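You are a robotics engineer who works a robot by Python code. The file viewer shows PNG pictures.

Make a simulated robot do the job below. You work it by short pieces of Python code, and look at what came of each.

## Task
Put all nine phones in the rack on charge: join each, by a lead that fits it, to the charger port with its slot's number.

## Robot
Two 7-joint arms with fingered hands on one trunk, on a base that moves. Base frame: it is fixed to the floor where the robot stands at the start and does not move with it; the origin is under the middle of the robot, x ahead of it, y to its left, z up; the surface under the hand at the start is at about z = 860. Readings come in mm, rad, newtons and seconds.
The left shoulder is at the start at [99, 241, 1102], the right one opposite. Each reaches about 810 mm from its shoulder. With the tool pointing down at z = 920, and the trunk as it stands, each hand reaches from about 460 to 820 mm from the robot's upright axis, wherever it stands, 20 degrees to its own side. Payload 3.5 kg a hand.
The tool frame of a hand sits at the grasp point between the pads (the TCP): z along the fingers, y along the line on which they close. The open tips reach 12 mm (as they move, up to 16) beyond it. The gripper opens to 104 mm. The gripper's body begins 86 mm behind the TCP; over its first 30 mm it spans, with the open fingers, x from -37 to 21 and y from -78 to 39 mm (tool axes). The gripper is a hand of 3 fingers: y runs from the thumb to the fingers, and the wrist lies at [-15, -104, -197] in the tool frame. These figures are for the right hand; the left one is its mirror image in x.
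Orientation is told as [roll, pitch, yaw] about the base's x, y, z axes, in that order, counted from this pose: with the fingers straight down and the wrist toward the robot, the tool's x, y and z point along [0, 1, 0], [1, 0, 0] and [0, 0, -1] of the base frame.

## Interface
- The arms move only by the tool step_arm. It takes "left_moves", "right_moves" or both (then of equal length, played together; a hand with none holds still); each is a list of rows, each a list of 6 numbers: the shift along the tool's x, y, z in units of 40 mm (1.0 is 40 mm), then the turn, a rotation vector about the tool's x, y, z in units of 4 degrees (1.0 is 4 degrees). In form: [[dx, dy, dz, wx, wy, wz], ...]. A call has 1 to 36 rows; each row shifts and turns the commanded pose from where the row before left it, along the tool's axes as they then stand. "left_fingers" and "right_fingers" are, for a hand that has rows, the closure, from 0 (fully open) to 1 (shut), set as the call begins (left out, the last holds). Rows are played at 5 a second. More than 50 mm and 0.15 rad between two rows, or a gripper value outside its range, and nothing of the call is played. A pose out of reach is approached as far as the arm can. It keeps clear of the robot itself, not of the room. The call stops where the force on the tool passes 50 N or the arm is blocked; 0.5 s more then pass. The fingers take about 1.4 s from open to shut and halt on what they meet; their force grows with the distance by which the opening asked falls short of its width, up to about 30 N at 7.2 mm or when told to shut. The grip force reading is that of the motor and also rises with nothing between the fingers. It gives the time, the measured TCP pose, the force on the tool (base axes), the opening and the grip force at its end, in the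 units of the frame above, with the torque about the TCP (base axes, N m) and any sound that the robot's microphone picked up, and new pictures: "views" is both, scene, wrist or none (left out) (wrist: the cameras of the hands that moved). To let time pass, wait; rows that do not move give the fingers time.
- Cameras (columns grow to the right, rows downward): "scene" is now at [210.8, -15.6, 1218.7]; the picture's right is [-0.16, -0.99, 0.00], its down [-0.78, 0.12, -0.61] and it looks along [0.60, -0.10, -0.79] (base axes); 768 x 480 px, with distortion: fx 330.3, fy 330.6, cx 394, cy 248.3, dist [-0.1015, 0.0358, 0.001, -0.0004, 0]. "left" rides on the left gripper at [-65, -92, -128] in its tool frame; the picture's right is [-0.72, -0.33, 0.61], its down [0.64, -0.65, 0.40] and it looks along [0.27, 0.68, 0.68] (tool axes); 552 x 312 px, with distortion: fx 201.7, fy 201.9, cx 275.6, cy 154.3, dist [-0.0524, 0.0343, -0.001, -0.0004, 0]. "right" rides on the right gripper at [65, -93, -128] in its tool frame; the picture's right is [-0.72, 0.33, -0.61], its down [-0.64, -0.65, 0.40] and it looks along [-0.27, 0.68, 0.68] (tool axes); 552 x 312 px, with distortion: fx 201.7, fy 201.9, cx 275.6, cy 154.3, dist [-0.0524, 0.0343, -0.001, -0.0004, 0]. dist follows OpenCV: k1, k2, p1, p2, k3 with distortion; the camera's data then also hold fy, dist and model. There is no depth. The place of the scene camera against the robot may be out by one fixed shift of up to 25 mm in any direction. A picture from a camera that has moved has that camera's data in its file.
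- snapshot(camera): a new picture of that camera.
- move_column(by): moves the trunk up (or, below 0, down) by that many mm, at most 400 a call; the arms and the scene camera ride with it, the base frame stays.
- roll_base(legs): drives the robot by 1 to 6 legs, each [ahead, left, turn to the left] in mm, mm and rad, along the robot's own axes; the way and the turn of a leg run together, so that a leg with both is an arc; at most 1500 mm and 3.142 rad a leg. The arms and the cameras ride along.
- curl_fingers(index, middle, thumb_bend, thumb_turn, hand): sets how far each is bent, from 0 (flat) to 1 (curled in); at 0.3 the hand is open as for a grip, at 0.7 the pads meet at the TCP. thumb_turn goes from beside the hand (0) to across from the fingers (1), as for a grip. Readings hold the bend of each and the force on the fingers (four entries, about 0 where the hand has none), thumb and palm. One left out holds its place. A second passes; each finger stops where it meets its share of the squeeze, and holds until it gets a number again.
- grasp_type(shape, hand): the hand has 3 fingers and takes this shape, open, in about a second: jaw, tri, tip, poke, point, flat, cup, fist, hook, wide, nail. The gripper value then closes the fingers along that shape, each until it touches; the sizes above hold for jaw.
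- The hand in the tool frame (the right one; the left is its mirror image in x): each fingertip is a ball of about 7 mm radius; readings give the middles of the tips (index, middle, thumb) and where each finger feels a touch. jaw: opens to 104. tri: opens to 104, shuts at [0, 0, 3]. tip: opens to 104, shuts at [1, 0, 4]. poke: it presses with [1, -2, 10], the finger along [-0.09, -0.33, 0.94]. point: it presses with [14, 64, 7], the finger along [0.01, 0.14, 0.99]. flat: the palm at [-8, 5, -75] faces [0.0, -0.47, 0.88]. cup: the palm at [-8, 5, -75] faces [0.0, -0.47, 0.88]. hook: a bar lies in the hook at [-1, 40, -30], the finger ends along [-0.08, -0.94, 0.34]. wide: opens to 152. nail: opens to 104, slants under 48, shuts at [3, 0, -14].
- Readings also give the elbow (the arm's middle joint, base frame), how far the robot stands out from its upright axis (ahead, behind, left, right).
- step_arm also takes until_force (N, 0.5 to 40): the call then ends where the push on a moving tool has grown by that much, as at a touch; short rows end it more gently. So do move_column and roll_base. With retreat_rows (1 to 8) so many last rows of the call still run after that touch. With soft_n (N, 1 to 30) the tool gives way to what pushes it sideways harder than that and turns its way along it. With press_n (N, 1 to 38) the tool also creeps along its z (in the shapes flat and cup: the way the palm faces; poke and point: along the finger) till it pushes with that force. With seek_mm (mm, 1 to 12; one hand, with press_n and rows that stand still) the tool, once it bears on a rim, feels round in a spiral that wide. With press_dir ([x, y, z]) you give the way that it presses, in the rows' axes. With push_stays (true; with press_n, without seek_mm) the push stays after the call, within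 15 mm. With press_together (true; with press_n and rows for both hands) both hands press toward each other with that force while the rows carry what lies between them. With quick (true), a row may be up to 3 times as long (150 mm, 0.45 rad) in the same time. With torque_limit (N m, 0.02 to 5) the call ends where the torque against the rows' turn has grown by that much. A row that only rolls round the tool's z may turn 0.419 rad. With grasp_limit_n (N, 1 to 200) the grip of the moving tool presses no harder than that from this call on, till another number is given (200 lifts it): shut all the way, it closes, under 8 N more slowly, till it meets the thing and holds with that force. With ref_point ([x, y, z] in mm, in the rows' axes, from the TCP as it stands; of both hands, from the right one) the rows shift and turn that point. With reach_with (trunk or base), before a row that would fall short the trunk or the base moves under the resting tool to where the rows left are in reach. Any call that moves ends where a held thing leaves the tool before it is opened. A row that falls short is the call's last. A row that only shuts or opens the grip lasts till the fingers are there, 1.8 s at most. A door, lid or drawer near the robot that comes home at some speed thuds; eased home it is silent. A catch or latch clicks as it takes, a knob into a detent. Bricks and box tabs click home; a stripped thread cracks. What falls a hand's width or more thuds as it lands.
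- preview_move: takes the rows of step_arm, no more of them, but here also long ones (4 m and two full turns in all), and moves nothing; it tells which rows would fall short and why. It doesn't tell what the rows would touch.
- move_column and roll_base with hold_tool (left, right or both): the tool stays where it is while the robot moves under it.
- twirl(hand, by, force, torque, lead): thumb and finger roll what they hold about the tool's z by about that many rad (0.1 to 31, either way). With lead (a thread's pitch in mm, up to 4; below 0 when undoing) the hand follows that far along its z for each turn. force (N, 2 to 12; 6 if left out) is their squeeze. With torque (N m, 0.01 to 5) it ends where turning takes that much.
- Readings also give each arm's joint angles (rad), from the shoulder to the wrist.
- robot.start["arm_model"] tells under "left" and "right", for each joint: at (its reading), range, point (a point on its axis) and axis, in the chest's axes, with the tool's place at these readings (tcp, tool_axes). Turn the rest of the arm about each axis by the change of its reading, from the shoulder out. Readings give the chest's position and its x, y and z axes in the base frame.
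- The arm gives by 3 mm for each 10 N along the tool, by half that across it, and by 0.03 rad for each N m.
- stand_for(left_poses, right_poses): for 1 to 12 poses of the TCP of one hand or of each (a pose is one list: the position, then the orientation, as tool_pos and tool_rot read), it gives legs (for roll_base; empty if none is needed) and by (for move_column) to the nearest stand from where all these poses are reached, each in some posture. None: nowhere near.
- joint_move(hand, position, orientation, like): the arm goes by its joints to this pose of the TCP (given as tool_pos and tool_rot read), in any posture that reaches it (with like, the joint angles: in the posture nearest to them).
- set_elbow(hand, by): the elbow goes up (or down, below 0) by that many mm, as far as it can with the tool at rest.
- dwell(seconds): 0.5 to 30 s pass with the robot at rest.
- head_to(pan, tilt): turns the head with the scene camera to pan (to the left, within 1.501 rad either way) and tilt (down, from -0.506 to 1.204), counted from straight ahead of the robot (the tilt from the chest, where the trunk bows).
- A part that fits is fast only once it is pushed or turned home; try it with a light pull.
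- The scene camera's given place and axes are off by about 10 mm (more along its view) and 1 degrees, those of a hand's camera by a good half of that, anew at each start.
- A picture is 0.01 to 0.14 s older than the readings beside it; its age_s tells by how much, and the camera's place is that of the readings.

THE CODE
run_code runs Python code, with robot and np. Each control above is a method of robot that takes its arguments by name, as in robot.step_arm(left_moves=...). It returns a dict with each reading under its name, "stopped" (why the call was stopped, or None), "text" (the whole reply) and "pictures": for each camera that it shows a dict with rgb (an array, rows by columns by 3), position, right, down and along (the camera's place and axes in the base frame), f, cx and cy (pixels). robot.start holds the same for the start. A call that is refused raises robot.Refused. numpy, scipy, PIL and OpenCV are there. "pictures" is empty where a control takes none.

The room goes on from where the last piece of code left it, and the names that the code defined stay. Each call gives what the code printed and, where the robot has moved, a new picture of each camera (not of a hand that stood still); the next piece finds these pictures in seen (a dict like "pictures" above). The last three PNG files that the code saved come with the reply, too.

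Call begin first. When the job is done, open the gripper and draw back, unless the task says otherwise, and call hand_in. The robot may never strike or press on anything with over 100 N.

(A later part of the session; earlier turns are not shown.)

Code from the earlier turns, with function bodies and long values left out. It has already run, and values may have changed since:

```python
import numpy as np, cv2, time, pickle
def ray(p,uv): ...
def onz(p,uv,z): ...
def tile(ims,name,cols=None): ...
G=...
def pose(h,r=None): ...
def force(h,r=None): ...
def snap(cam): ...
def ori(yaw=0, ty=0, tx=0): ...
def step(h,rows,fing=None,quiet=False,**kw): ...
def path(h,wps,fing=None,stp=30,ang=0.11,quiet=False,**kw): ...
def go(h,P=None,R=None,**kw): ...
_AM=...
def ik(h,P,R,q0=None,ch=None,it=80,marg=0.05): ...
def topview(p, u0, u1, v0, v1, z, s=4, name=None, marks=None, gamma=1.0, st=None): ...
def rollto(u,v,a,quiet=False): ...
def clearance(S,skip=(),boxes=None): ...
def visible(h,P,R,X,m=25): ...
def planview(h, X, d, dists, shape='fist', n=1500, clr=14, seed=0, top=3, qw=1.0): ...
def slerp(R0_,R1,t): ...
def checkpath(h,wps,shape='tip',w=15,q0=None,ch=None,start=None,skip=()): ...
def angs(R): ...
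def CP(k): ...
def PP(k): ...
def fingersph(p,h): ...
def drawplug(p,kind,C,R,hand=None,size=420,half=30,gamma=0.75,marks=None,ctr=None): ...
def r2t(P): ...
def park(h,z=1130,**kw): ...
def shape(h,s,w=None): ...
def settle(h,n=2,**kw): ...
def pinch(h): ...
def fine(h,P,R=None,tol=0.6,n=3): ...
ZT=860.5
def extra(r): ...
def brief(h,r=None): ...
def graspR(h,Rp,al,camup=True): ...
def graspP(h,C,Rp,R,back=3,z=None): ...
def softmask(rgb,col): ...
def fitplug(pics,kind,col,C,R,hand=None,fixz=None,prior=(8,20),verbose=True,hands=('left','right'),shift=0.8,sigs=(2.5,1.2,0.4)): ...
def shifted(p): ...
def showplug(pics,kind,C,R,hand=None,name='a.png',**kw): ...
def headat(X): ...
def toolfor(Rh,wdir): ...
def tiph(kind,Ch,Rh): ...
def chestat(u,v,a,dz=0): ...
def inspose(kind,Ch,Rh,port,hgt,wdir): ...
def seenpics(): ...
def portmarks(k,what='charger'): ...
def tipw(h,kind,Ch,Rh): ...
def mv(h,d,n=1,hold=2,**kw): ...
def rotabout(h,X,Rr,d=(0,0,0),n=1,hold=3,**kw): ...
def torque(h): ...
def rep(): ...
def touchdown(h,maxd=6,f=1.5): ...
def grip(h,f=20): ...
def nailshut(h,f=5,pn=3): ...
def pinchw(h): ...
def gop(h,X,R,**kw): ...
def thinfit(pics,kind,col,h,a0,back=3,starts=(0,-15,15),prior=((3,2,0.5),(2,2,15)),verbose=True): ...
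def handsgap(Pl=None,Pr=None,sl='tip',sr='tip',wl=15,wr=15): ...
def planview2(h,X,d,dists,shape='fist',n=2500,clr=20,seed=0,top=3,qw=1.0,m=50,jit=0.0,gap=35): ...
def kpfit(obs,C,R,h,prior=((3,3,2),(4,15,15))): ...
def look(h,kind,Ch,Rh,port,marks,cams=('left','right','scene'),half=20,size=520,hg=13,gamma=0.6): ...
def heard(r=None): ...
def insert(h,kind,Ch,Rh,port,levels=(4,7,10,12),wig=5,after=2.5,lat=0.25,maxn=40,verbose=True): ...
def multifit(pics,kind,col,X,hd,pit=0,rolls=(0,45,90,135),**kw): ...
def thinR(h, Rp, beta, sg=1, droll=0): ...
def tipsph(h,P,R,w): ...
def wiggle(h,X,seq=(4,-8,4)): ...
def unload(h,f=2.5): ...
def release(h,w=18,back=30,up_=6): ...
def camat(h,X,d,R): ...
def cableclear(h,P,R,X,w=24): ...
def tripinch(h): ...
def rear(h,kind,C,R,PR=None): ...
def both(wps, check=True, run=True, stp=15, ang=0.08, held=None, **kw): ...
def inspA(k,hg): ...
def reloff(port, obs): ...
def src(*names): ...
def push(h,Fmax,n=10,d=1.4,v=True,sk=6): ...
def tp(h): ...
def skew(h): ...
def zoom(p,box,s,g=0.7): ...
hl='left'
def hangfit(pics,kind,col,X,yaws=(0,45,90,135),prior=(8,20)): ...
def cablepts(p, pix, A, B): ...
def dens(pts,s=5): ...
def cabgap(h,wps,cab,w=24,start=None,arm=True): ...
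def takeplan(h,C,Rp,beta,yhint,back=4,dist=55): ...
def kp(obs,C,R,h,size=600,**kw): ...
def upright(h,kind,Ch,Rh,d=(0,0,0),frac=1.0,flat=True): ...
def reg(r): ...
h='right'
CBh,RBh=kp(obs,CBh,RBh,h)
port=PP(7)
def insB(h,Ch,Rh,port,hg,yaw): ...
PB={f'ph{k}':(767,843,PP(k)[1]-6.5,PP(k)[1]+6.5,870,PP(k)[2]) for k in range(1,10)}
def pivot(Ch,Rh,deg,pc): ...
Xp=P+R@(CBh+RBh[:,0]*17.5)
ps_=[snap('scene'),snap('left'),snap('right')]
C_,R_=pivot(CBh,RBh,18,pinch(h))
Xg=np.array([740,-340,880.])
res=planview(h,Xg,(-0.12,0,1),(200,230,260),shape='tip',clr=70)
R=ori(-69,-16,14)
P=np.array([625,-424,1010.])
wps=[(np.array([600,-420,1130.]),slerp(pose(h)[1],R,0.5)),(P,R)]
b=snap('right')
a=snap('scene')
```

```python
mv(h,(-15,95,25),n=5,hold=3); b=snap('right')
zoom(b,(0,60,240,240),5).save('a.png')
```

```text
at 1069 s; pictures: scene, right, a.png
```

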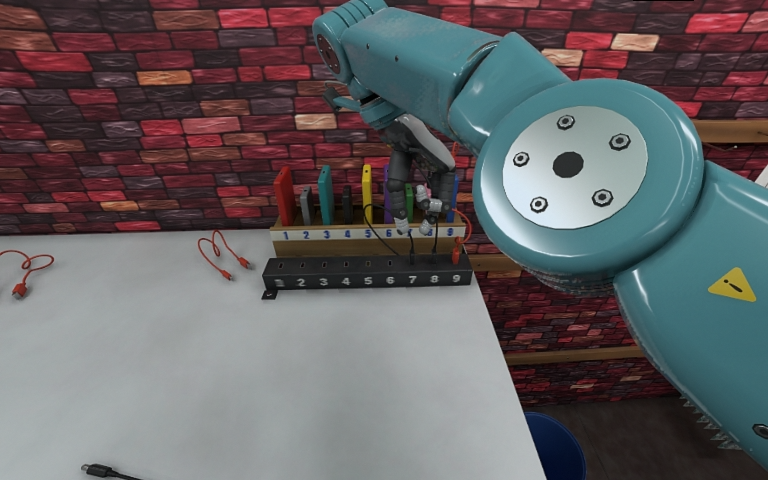

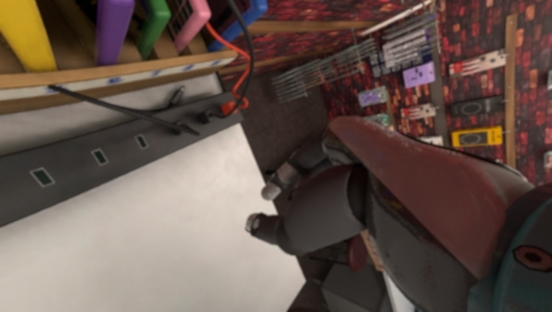

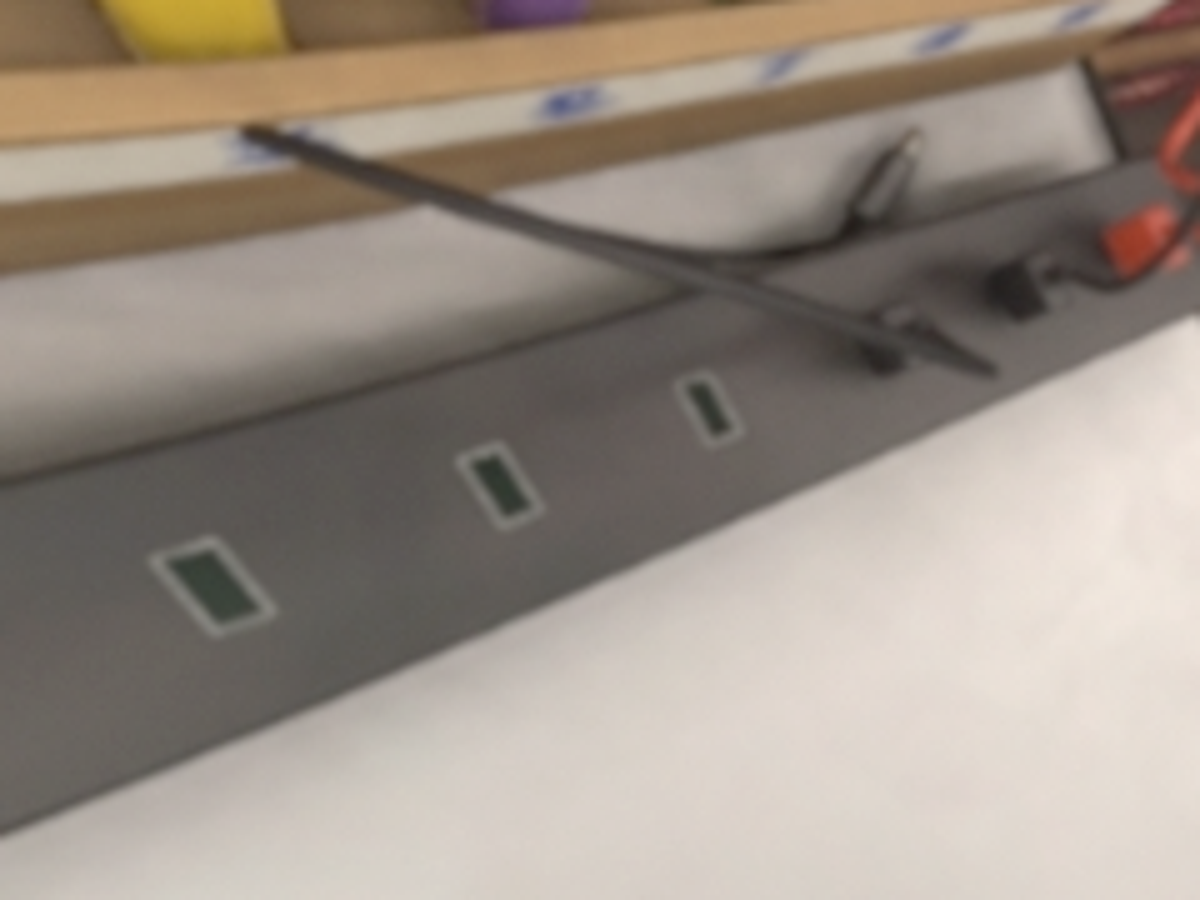

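```python
def tricable(p1,pts1,p2,pts2):
    R2=[ray(p2,uv)[0] for uv in dens(np.array(pts2,float),0.3)]; out=[]; o1=p1['position']; o2=p2['position']
    for uv in pts1:
        d1=ray(p1,uv)[0]; best=None
        for d2 in R2:
            t=np.linalg.lstsq(np.c_[d1,-d2],o2-o1,rcond=None)[0]; A=o1+d1*t[0]; B=o2+d2*t[1]; e=np.linalg.norm(A-B)
            if best is None or e<best[0]: best=(e,(A+B)/2)
        out.append(np.r_[best[1],best[0]])
    return np.array(out)
S1=np.array([(413,380),(400,310),(360,250),(300,200),(240,173),(200,170),(172,200),(185,255),(230,320),(290,375),(345,422)])/5+[330,170]-0.5
R1=np.array([(245,130),(420,190),(620,252),(800,308),(995,372)])/5+[0,60]-0.5
R2_=np.array([(245,130),(420,190),(600,240),(700,260),(780,255),(850,228)])/5+[0,60]-0.5
c1=tricable(a,S1[:7],b,R1); c2=tricable(a,S1[7:],b,R2_); cab7=np.r_[c1,c2][:,:3]; print(np.r_[c1,c2].round(1)); print(onz(b,np.array([880,185])/5+[0,60],ZT+4))
print(np.linalg.norm(np.diff(cab7,axis=0),axis=1).cumsum())
```

```text
[[ 691.2 -370.6  938.1    0.1]
 [ 686.4 -364.7  968.4    1. ]
 [ 689.2 -352.3  989.3    0. ]
 [ 700.4 -334.2 1001.1    0. ]
 [ 714.8 -315.6 1003.2    0. ]
 [ 727.  -302.5  998.     0. ]
 [ 742.4 -291.9  978.6    0. ]
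 [ 748.2 -295.   953.3    0. ]
 [ 743.8 -310.   928.6    0.1]
 [ 734.6 -331.   910.5    0. ]
 [ 729.3 -350.6  892.9    0.1]]
[ 739.19 -404.91  864.5 ]
[ 31.33  55.74  80.12 103.71 122.35 149.29 175.38 204.65 233.84 260.77]
at 1069 s; pictures: none, as the robot has not moved
```

```python
src('handsph','visible')
def Bhand(h,beta,back=5):
    s=1 if h=='right' else -1; b=np.radians(beta); a=np.array([s*np.sin(b),0,np.cos(b)]); n=np.array([0,1.,0])
    return np.array([0,0,3.5])+a*back,np.c_[a,np.cross(n,a),n]
for beta in (-20,-25,-30,-35):
    Ch,Rh=Bhand('left',beta)
    print(beta,[(yaw,clearance(tipsph('left',*insB('left',Ch,Rh,port,-9.5,yaw),6),boxes=PB,skip=('ph7',))) for yaw in (-40,-25,-10,0,10,25)])
Ch,Rh=Bhand('left',-30)
for yaw in (-25,-10,0,10):
    P,R=insB('left',Ch,Rh,port,-9.5,yaw)
    for bs in ((36,-319,0),(36,-400,0),(36,-450,0)):
        q,e=ik('left',P,R,np.array([2.32,0.23,-1.64,0.98,1.85,-1.04,1.02]),chestat(*bs)); print(yaw,bs,round(e,1),q.round(2),visible('left',P,R,port+[0,0,10]),visible('left',P+[0,0,15],R,port))
```

```text
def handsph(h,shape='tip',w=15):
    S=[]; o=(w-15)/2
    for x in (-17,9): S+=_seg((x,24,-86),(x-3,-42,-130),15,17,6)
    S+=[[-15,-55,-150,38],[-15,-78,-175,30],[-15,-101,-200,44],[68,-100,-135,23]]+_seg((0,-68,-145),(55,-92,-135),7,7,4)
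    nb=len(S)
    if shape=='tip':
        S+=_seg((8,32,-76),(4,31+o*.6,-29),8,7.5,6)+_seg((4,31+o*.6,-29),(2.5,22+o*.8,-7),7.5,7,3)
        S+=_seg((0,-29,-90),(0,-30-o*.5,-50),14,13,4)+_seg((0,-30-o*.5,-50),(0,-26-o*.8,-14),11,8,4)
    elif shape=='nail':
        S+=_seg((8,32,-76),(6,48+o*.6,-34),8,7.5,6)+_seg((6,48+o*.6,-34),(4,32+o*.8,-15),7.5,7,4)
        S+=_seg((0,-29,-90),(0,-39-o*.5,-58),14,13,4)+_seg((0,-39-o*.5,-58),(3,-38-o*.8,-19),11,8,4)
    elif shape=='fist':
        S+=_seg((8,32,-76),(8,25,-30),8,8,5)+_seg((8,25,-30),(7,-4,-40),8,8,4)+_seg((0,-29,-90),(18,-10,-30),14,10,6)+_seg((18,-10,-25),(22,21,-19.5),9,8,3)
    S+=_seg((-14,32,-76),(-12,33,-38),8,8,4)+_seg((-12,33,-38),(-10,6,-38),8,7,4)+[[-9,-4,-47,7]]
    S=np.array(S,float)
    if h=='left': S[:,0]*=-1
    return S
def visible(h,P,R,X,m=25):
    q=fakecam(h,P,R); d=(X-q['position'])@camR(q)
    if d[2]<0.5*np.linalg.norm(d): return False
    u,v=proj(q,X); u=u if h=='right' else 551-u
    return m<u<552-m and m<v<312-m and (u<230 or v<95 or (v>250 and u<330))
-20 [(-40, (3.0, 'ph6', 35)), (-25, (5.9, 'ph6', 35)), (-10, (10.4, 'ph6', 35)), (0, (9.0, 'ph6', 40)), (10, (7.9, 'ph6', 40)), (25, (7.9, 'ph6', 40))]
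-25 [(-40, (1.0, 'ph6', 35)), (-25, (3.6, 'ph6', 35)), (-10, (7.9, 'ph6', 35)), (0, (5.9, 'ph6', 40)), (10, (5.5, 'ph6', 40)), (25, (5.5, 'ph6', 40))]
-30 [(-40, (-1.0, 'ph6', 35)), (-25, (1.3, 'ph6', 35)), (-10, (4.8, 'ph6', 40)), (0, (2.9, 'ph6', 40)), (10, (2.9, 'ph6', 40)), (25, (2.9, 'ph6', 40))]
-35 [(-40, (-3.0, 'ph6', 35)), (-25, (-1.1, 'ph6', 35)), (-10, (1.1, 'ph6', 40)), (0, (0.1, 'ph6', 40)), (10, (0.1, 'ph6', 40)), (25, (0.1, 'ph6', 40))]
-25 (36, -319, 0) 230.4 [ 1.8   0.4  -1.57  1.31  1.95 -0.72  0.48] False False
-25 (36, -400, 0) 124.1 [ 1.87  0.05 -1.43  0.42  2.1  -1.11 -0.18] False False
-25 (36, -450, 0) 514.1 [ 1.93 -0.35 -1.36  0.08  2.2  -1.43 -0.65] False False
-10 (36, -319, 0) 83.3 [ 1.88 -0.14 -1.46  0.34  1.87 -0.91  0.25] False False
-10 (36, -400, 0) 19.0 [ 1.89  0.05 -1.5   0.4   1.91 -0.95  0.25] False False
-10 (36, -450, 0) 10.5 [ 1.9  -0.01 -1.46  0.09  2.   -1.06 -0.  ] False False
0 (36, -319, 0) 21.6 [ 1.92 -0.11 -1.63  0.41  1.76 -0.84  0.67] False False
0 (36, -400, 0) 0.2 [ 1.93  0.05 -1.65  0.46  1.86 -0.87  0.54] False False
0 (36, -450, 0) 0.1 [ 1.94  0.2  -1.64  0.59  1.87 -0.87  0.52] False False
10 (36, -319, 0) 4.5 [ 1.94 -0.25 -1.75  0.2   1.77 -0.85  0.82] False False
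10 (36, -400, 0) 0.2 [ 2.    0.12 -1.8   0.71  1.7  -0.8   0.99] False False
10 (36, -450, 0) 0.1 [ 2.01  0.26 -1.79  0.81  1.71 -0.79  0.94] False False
at 1069 s; pictures: none, as the robot has not moved
```

```python
print([onz(a,uv,300).round(0) for uv in ((527,412),(575,435),(585,478),(545,478))])
def Ahand(h,beta,back=3): return Bhand(h,beta,back)
def inspF(h,kind,Ch,Rh,port,hg,ysign):
    best=None
    for w in ((1,0,0),(-1,0,0)):
        P,R=inspose(kind,Ch,Rh,port,hg,w)
        if best is None or R[1,1]*ysign>best[1][1,1]*ysign: best=(P,R)
    return best
CAh,RAh=Ahand('right',42,3.5)
Pg,Rg=inspF('right','A',CAh,RAh,CP(7),-9,1); print(Pg,angs(Rg),Pg+Rg@[0,0,3.5])
for bs in ((36,-319,0),(36,-400,0),(36,-425,0),(36,-425,-0.15)):
    q,e=ik('right',Pg,Rg,np.array([2.,0.3,-1.6,1.2,1.0,-0.8,0.]),chestat(*bs)); print(bs,round(e,1),q.round(2))
print(_AM['right']['rng'].round(2).tolist())
print(cabgap('right',[(Pg,Rg)],cab7[:,:3],w=20,start=(Pg+[-60,0,10],Rg),arm=False),cabgap('right',[(Pg,Rg)],[(700,-410.5,897),(700,-410.5,930),(700,-412,960),(720,-410,1000)],w=20,start=(Pg+[-60,0,10],Rg),arm=False))
```

```text
[array([ 718., -741.,  300.]), array([ 640., -856.,  300.]), array([ 532., -832.,  300.]), array([ 540., -727.,  300.])]
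[ 697.76 -372.5   913.6 ] [ 90. -42.   0.] [ 700.1 -372.5  911. ]
(36, -319, 0) 0.1 [ 1.86  0.55 -1.76  1.57  1.35 -0.5  -0.64]
(36, -400, 0) 0.1 [ 1.84  0.33 -1.74  1.45  1.21 -0.54 -0.45]
(36, -425, 0) 0.1 [ 1.83  0.26 -1.74  1.4   1.19 -0.55 -0.42]
(36, -425, -0.15) 0.1 [ 1.81 -0.01 -1.72  1.13  1.42 -0.53 -0.7 ]
[[-1.15, 2.97], [-0.4, 2.57], [-2.57, 2.57], [0.03, 2.51], [-2.86, 2.86], [-2.01, 2.01], [-3.0, 3.0]]
[(2.8, 44)] [(7.3, 36)]
at 1069 s; pictures: none, as the robot has not moved
```

```python
h='right'; shape(h,'tip',20)
wps=[(np.array([540,-420,1060.]),ori(-30,0,5)),(np.array([530,-380,1040.]),ori(40,0,0))]
print(checkpath(h,wps)); path(h,wps,quiet=True)
rollto(36,-425,0)
wps=[(np.array([590,-400,980.]),slerp(ori(40,0,0),Rg,0.7)),(Pg+[-55,0,15],Rg)]
print(checkpath(h,wps)); path(h,wps); settle(h); headat(CP(7)+[0,0,30])
Rw7=np.c_[[0,0,-1.],[1,0,0],[0,-1,0]]; Cw7=CP(7)+[0,0,11]
ps_=[snap('right'),snap('scene')]; G.shift={}; showplug(ps_,'A',Cw7,Rw7,size=600,half=35,marks=[pinchw(h)+[55,0,-15]])
```

```text
{'hand': (126.4, 'phones', 6), 'arm': (227.1, 'phones', 13), 'err': np.float64(0.2), 'jump': np.float64(0.62), 'q': array([ 2.49,  0.61, -1.94,  1.99,  1.71, -0.88,  0.7 ])}
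base [  37.19 -428.88    0.  ] None
{'hand': (46.8, 'charger', 28), 'arm': (182.8, 'table', 13), 'err': np.float64(0.0), 'jump': np.float64(0.08), 'q': array([ 2.06,  0.27, -1.99,  1.67,  0.96, -0.48,  0.09])}
t1083 r P[ 641.2 -374.8  928.2] F[-0.6 -0.9  0. ] w17.4 ff(0.0, 0.1, 0.1) err 2.8 mm 0.3 deg
at 1087 s; pictures: scene, right, left, a.png
```

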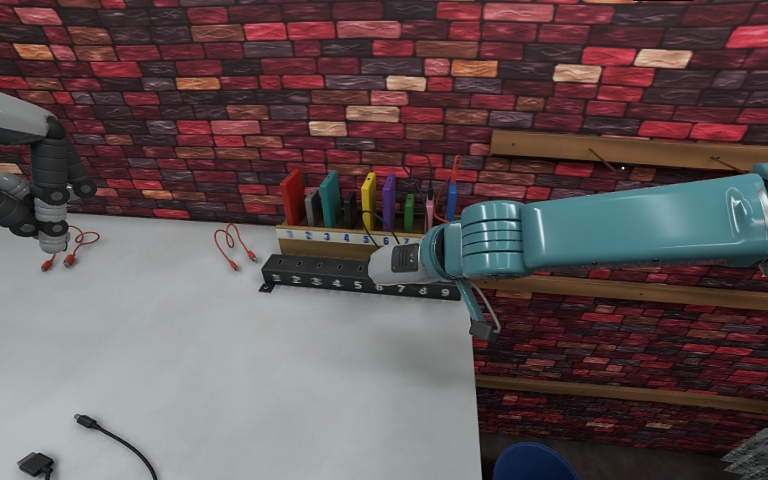

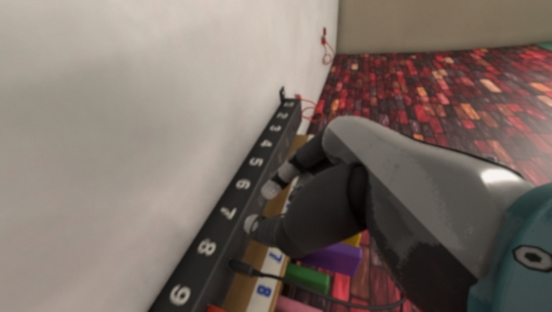

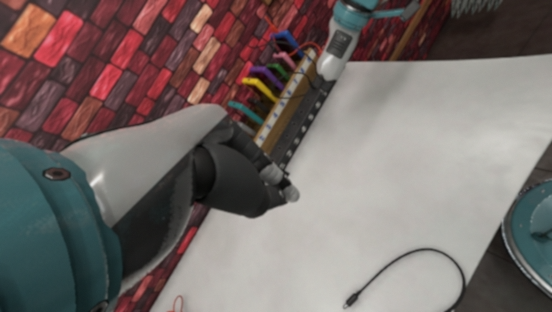

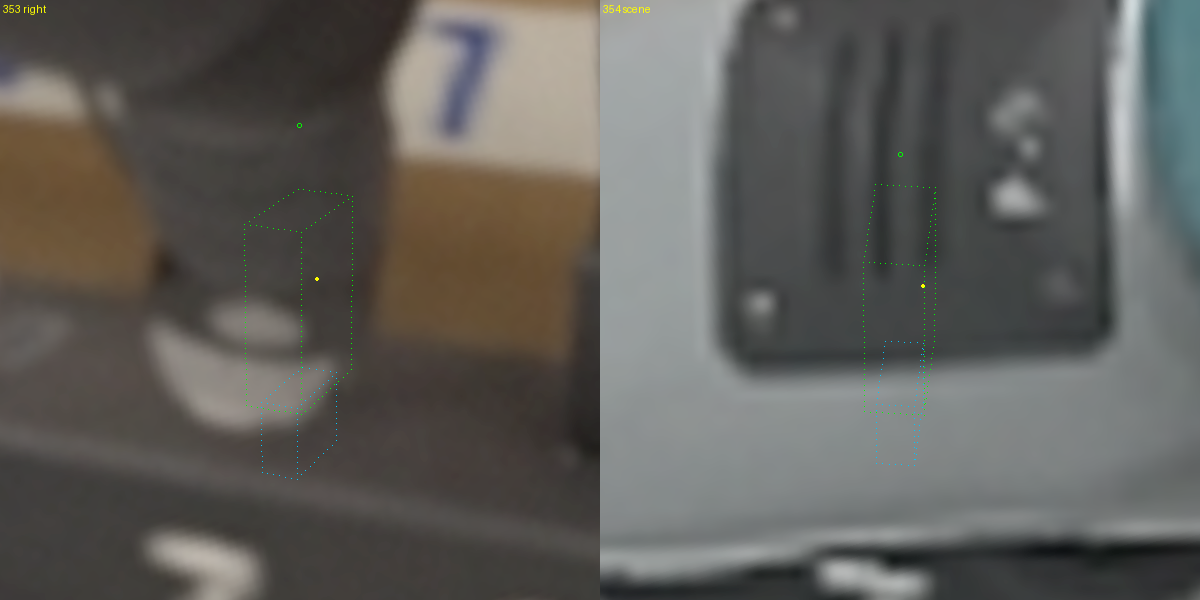

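```python
path(h,[(Pg+[-18,0.8,2],Rg),(Pg+[0,0.8,0],Rg)],stp=6,until_force=3); settle(h); tp(h); print(pinchw(h))
ps_=[snap('right')]; showplug(ps_,'A',Cw7,Rw7,size=600,half=30,marks=[pinchw(h)]+portmarks(6)+portmarks(8))
```

```text
t1094 r P[ 698.2 -370.2  913.6] F[-0.6 -0.7 -0.1] w17.4 ff(0.1, 0.1, 0.0) err 1.6 mm 0.4 deg
right tip [0.62, 0.93, 0.63, 1.0] [[0.1, 16.5, 3.7], [-8.5, -2.9, -48.5], [-0.1, -17.3, 2.8]] 17.4 [0.0, 0.0] None
[ 700.23 -370.65  911.29]
at 1095 s; pictures: scene, right, a.png
```

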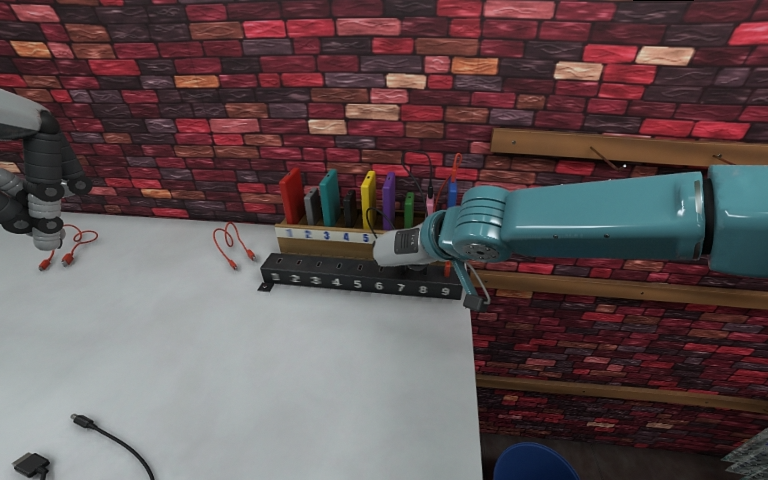

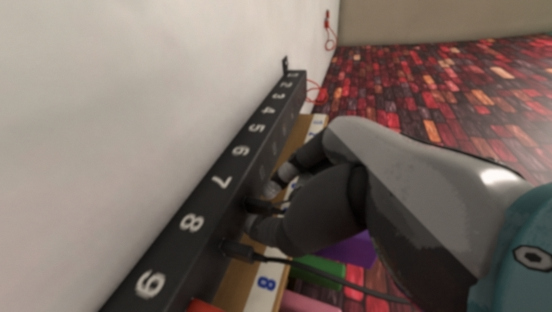

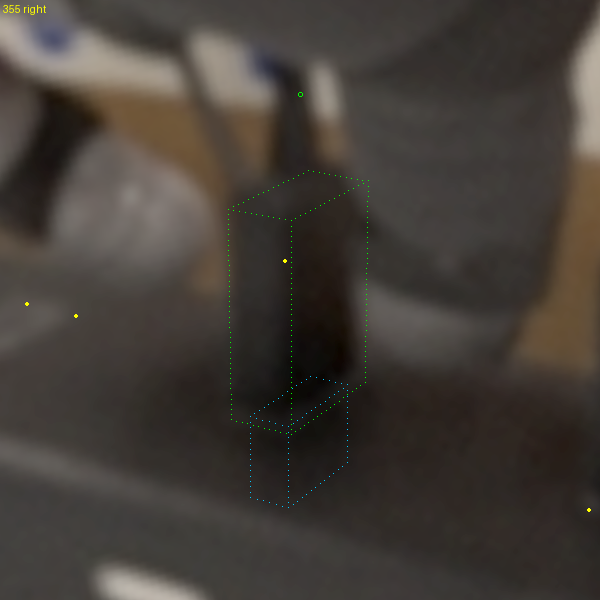

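```python
mv(h,(0,-1.2,-0.5))
step(h,[[0]*6]*4,fing=1.0,grasp_limit_n=5,quiet=True); tp(h); print(force(h))
step(h,[[0]*6]*4,fing=1.0,grasp_limit_n=25,quiet=True); tp(h); print(force(h))
P,R=pose(h); CAh=R.T@(Cw7-P); RAh=R.T@Rw7; CAh[1]=pinch(h)[1]; print(CAh)
log=[]
for i in range(12):
    mv(h,(0,0,1.8),hold=2); F=force(h); log.append(f"z{pose(h)[0][2]:.1f} F{F.round(1)} sk{skew(h):.1f}{heard()}")
    if F[2]<-20 or G.r['stopped'] or pose(h)[0][2]>928: break
print(log); tp(h)
ps_=look(h,'A',CAh,RAh,CP(7),portmarks(7),cams=('right',),half=25,size=600,hg=15)
```

```text
right tip [0.65, 0.99, 0.7, 1.0] [[2.2, 7.5, 4.2], [-7.5, -3.0, -56.1], [-0.2, -10.1, 4.2]] 0.2 [9.7, 7.3] [[2.1, 2.5, 5.0], None, [0.1, -5.9, 4.5]]
[0.62 2.98 2.4 ]
right tip [0.66, 1.0, 0.7, 1.0] [[1.0, 7.0, 5.1], [-7.8, -1.6, -58.2], [0.4, -9.7, 4.3]] 0.2 [27.8, 25.2] [[1.1, 3.0, 5.3], None, [0.5, -5.4, 4.2]]
[0.55 2.85 0.6 ]
[ 3.34 -1.35  6.29]
['z914.6 F[ 0.3  2.8 -2.2] sk-0.6[]', 'z914.6 F[-1.1  1.9 -5. ] sk-0.2[]', 'z915.7 F[-0.2  1.  -7.8] sk-0.2[]', 'z917.0 F[-1.4  0.9 -8.7] sk-0.2[]', "z922.6 F[-0.1 -0.  -0.5] sk-13.2['heard: pop']", 'z923.6 F[-0.7  0.3  0.2] sk-10.7[]', 'z924.9 F[-1.2  0.1  0.4] sk-10.3[]', 'z927.3 F[ 0.2  0.4 -0.5] sk-11.1[]', 'z929.6 F[ 0.2 -0.6  0.3] sk-10.3[]']
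right tip [0.73, 0.93, 0.7, 1.0] [[2.4, -5.8, 1.3], [-8.6, -3.6, -47.8], [-7.9, 4.1, -0.6]] 0.2 [0.0, 0.0] None
ids [356] tip-port [0.26 1.11 6.19]
at 1115 s; pictures: scene, right, a.png
```

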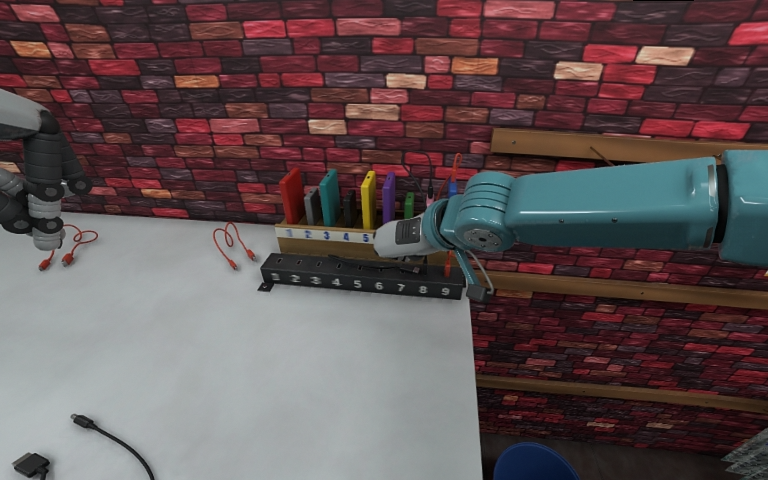

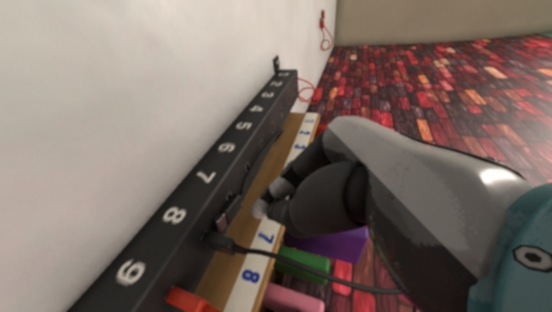

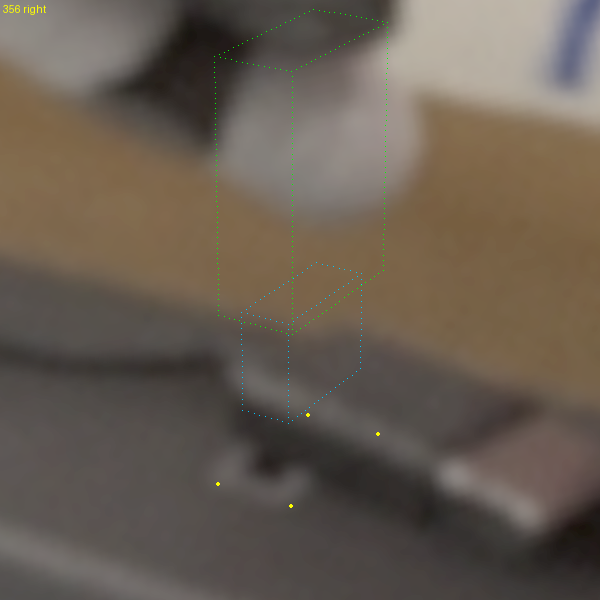

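```python
step(h,[[0]*6]*2,fing=1-16/103.,grasp_limit_n=6,quiet=True)
P,R=pose(h); go(h,P+[-70,0,50],R,stp=12,until_force=3,quiet=True)
R=ori(-45,-12,14); P=np.array([590,-400,1030.])
wps=[(np.array([570,-400,1030.]),ori(30,-10,0)),(P,R)]; print(checkpath(h,wps)); path(h,wps); settle(h,3)
headat((710,-340,900)); b=snap('right'); a=snap('scene')
tile([topview(b,660,780,-440,-200,900,s=4,gamma=0.6),topview(a,660,780,-440,-200,900,s=4,gamma=0.6)],'a.png',1)
```

```text
{'hand': (105.4, 'charger', 28), 'arm': (244.1, 'pegs', 10), 'err': np.float64(0.2), 'jump': np.float64(0.17), 'q': array([ 2.22, -0.31, -1.87,  0.68,  1.77, -1.88,  1.61])}
t1130 r P[ 589.7 -400.8 1029. ] F[ 0.   0.2 -0.1] w17.1 ff(0.1, 0.1, 0.1) err 1.3 mm 0.3 deg
at 1134 s; pictures: scene, right, a.png
```

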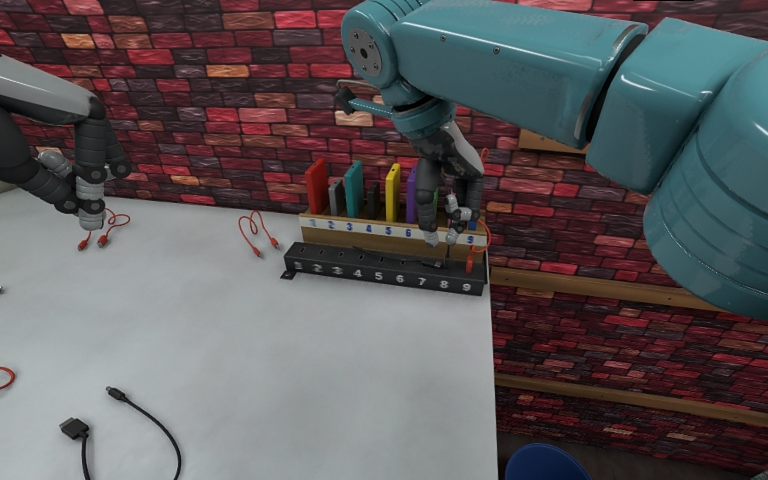

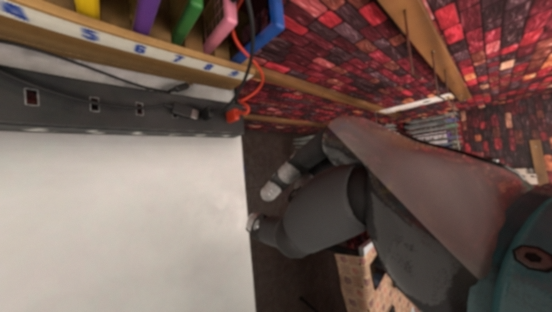

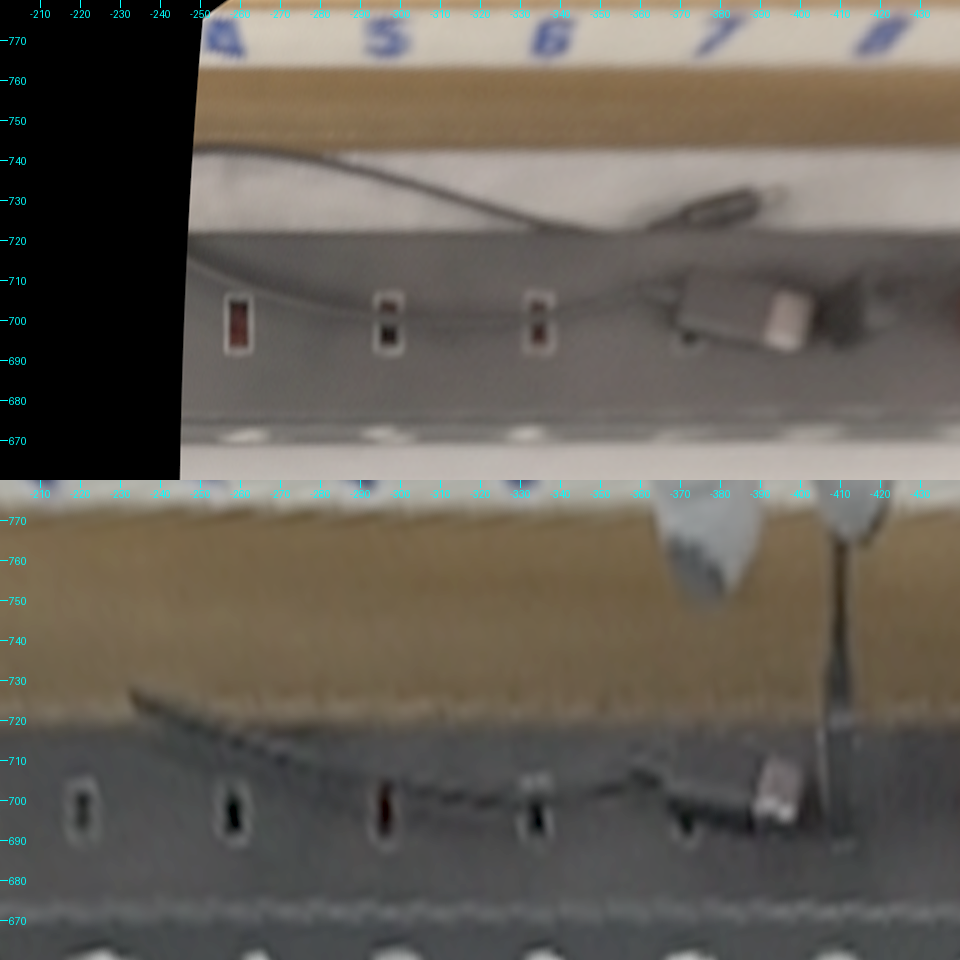

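```python
mv(h,(0,70,0),n=4,hold=3); b=snap('right')
mv(h,(-40,50,-30),n=4,hold=3); b2=snap('right')
Xl=np.array([735,-238,893.])
park(h); headat(Xl); a=snap('scene')
tile([drawplug(p,None,Xl,None,size=500,half=45,gamma=0.6,marks=[Xl]) for p in (a,b,b2)],'a.png',3)
```

```text
park? {'hand': (145.4, 'phones', 22), 'arm': (256.9, 'table', 3), 'err': np.float64(14.9), 'jump': np.float64(0.26), 'q': array([ 2.31,  1.4 , -1.21,  2.19,  1.9 , -1.62,  0.47])}
at 1146 s; pictures: scene, right, a.png
```

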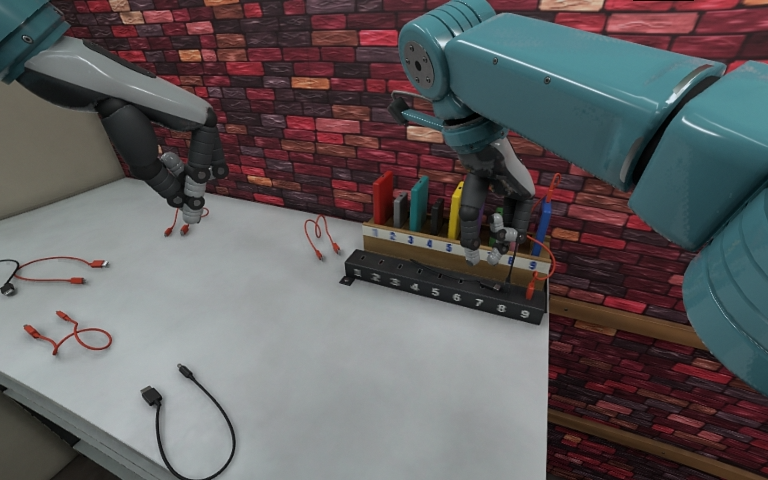

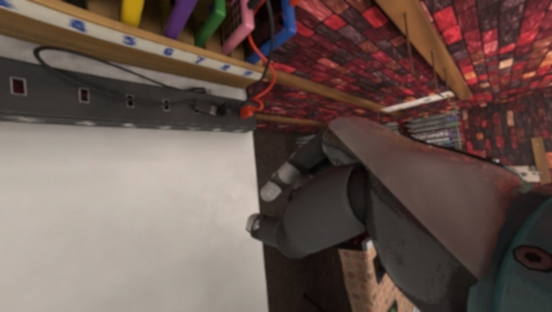

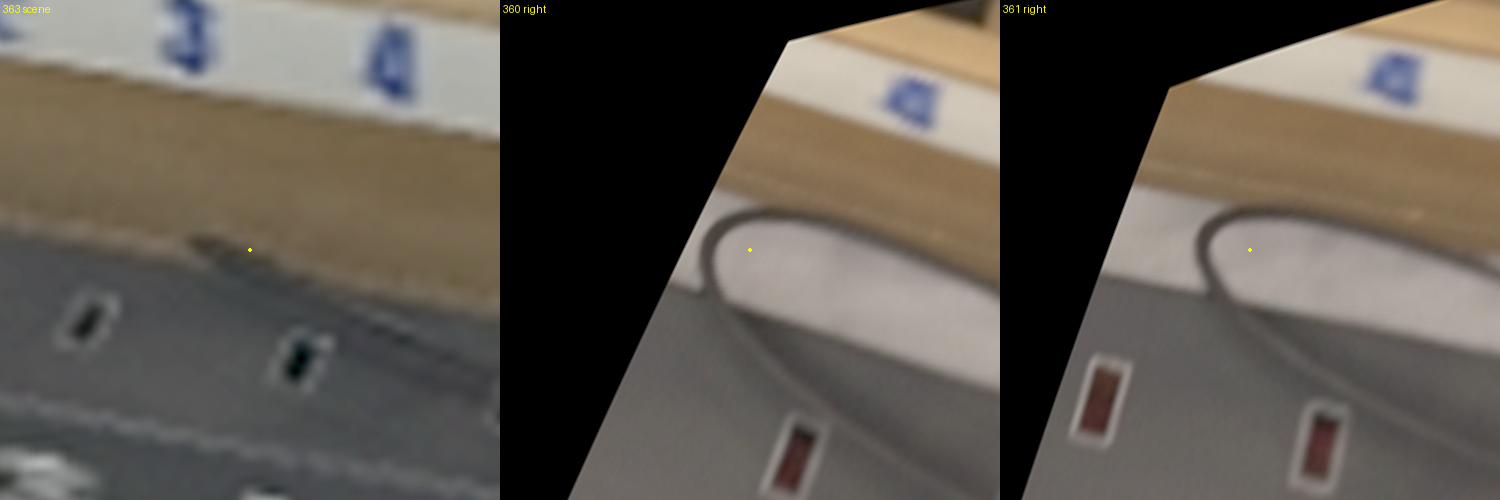

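```python
print(pose(h)[0],angs(pose(h)[1]),G.r['right_joint angles'])
S1=[G.inv[a['id']](p) for p in ((195,243),(215,252),(260,278),(330,312),(400,343),(480,378))]
R1=[G.inv[b2['id']](p) for p in ((330,222),(270,212),(225,218),(203,248),(215,290),(250,330),(330,388),(420,428),(495,455))]
c1=tricable(a,S1,b2,R1); print(c1.round(1))
wps=[(np.array([560,-450,1060.]),ori(-10,0,5)),(np.array([500,-640,1100.]),ori(25))]
print(checkpath(h,wps)); path(h,wps)
```

```text
[ 578.68 -369.62 1038.8 ] [-44.66 -11.62  14.1 ] [2.131, -0.412, -1.613, 0.534, 1.494, -1.99, 1.59]
[[ 732.7 -229.1  894.3    1.5]
 [ 721.4 -235.7  901.4    0. ]
 [ 713.4 -246.4  903.6    0. ]
 [ 758.  -246.8  864.6    0. ]
 [ 705.1 -273.6  901.5    0.1]
 [ 705.1 -287.2  896.8    1.1]]
{'hand': (151.5, 'phones', 23), 'arm': (268.3, 'table', 2), 'err': np.float64(0.2), 'jump': np.float64(0.37), 'q': array([ 2.14,  1.06, -1.27,  2.1 ,  1.64, -1.48,  0.67])}
t1154 r P[ 497.  -639.9 1096.5] F[ 0.   0.3 -1.2] w17.1 ff(0.0, 0.0, 0.0) err 4.6 mm 0.4 deg
at 1154 s; pictures: scene, right
```

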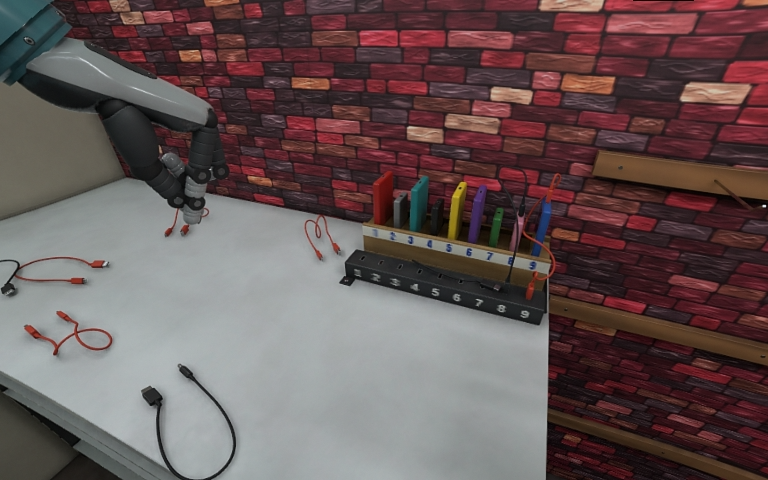

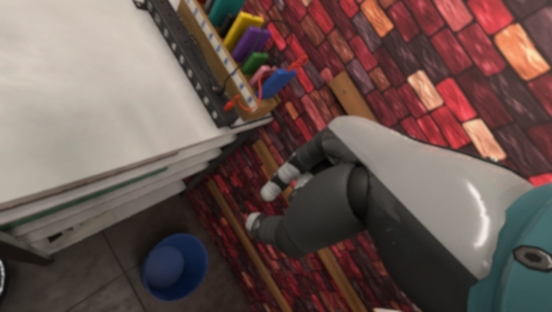

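```python
hl='left'; shape(hl,'tip',15)
Xc=np.array([717.5,-240.5,904.5]); Rg=ori(-42,0,-4); Pg=Xc-Rg@np.array([0,0,3.5])
wps=[(np.array([620,-190,1040.]),Rg),(Pg+[0,0,25],Rg),(Pg,Rg)]; print(checkpath(hl,wps))
path(hl,wps[:2]); settle(hl); go(hl,Pg+[0,0,2],Rg,stp=5,until_force=3); settle(hl); tp(hl); print(pinchw(hl))
ps_=[snap('scene'),snap('left')]
tile([drawplug(p,None,Xc,None,size=600,half=35,gamma=0.55,marks=[pinchw(hl),c1[1,:3],c1[2,:3]]) for p in ps_],'a.png',3)
```

```text
{'hand': (3.9, 'rack', 40), 'arm': (101.4, 'phones', 13), 'err': np.float64(0.0), 'jump': np.float64(0.09), 'q': array([ 1.84,  0.66, -1.7 ,  1.23,  1.79, -0.79, -0.24])}
t1162 l P[ 717.5 -240.6  931.8] F[0. 0. 0.] w15.3 ff(0.0, 0.0, 0.1) err 1.2 mm 0.3 deg
t1165 l P[ 716.7 -240.8  911.7] F[ 0.7 -0.5  1. ] w15.3 ff(0.0, 0.0, 0.1) err 1.9 mm 0.3 deg
left tip [0.64, 0.93, 0.64, 1.0] [[-0.9, 15.3, 3.5], [8.8, -3.4, -47.6], [0.2, -15.2, 3.4]] 15.3 [0.0, 0.1] None
[ 716.53 -241.31  908.36]
at 1167 s; pictures: scene, left, a.png
```

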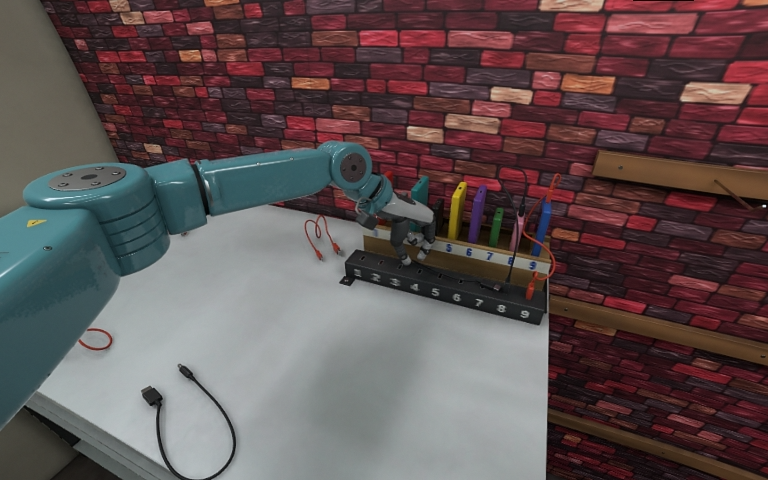

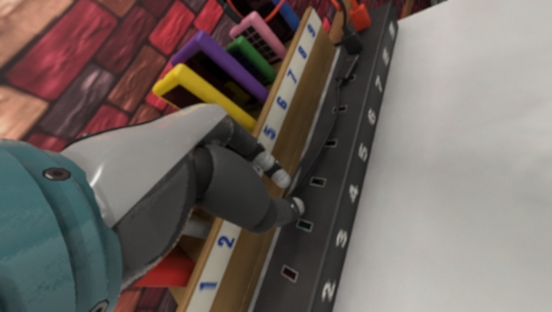

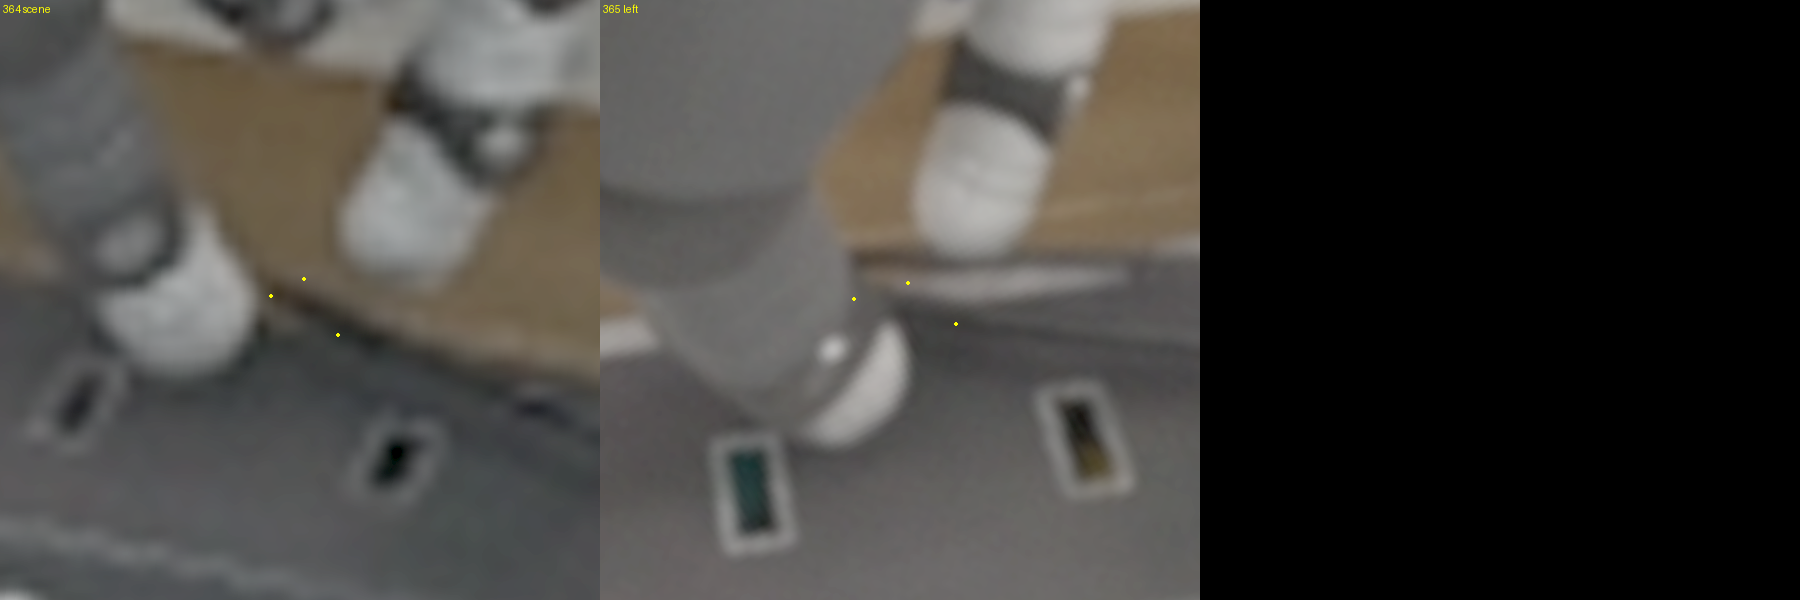

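```python
mv(hl,(0.8,0.5,-2.2),n=2); touchdown(hl,maxd=5); print(pinchw(hl))
step(hl,[[0]*6]*4,fing=1.0,grasp_limit_n=5,quiet=True); tp(hl)
mv(hl,(-4,0,25),n=5); tp(hl)
ps_=[snap('scene'),snap('left')]
tile([drawplug(p,None,pinchw(hl),None,size=600,half=35,gamma=0.55) for p in ps_],'a.png',2)
```

```text
down t1173 l P[ 717.9 -240.5  908.7] F[-0.1  0.5  3. ] w13.8 ff(0.0, 0.0, 3.3) [None, None, [-3.6, -19.3, 13.6]]
[ 717.97 -241.16  904.93]
left tip [0.7, 0.96, 0.7, 1.0] [[-3.1, 2.2, 3.9], [9.0, -3.7, -51.3], [0.6, -4.8, 3.8]] 0.0 [0.0, 0.0] None
left tip [0.7, 0.96, 0.7, 1.0] [[-2.1, 2.4, 4.1], [9.2, -4.5, -51.7], [0.5, -6.0, 4.3]] 0.0 [0.0, 0.0] None
at 1179 s; pictures: scene, left, a.png
```

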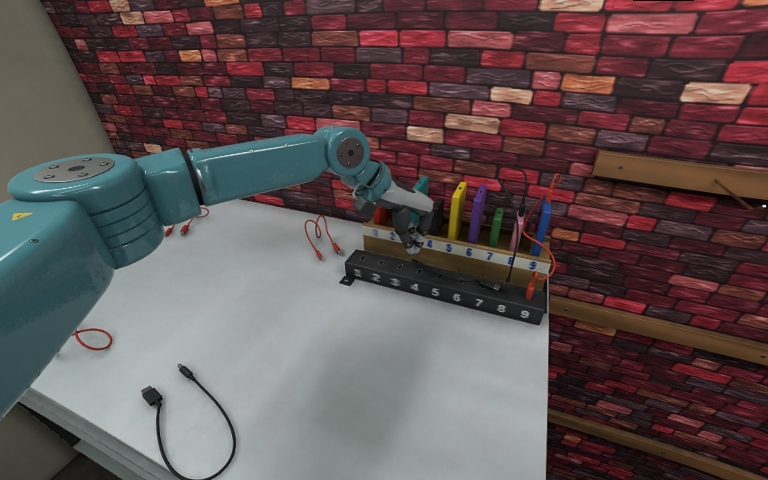

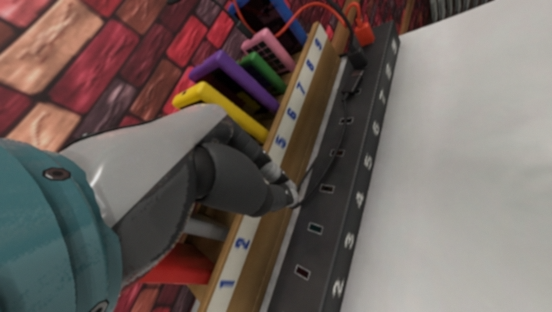

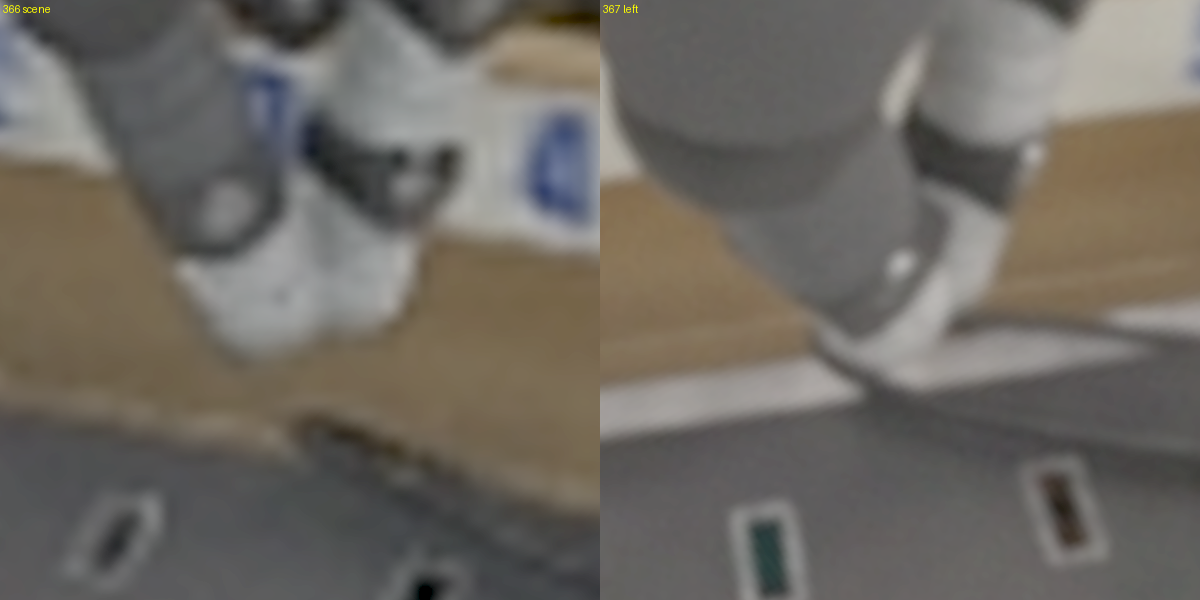

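```python
shape(hl,'tip',14)
Xc=np.array([735,-230,893.]); Rg=ori(-85,14,0); Pg=Xc-Rg@np.array([0,0,3.5])
print(checkpath(hl,[(Pg+[0,0,30],Rg),(Pg,Rg)]),clearance(tipsph(hl,Pg,Rg,14)))
pp=[]
go(hl,Pg+[-50,0,50],ori(-60,5,10),until_force=3); settle(hl); pp.append(snap('left'))
go(hl,Pg+[-35,60,35],ori(-100,5,10)); settle(hl); pp.append(snap('left')); pp.append(snap('scene'))
tile([drawplug(p,None,Xc,None,size=500,half=35,gamma=0.55,marks=[Xc]) for p in pp],'a.png',3)
```

```text
{'hand': (1.9, 'charger', 28), 'arm': (55.5, 'phones', 13), 'err': np.float64(0.3), 'jump': np.float64(0.21), 'q': array([ 1.72,  0.46, -1.46,  0.74,  2.04, -1.17, -1.4 ])} (-0.3, 'charger', 47)
t1186 l P[ 686.4 -231.4  946.6] F[ 0.6  0.3 -1.2] w15.1 ff(0.0, 0.0, 0.0) err 2.6 mm 0.5 deg
t1189 l P[ 697.8 -171.1  929.8] F[ 0.2 -0.4  0.5] w15.1 ff(0.0, 0.0, 0.0) err 2.3 mm 0.6 deg
at 1192 s; pictures: scene, left, a.png
```

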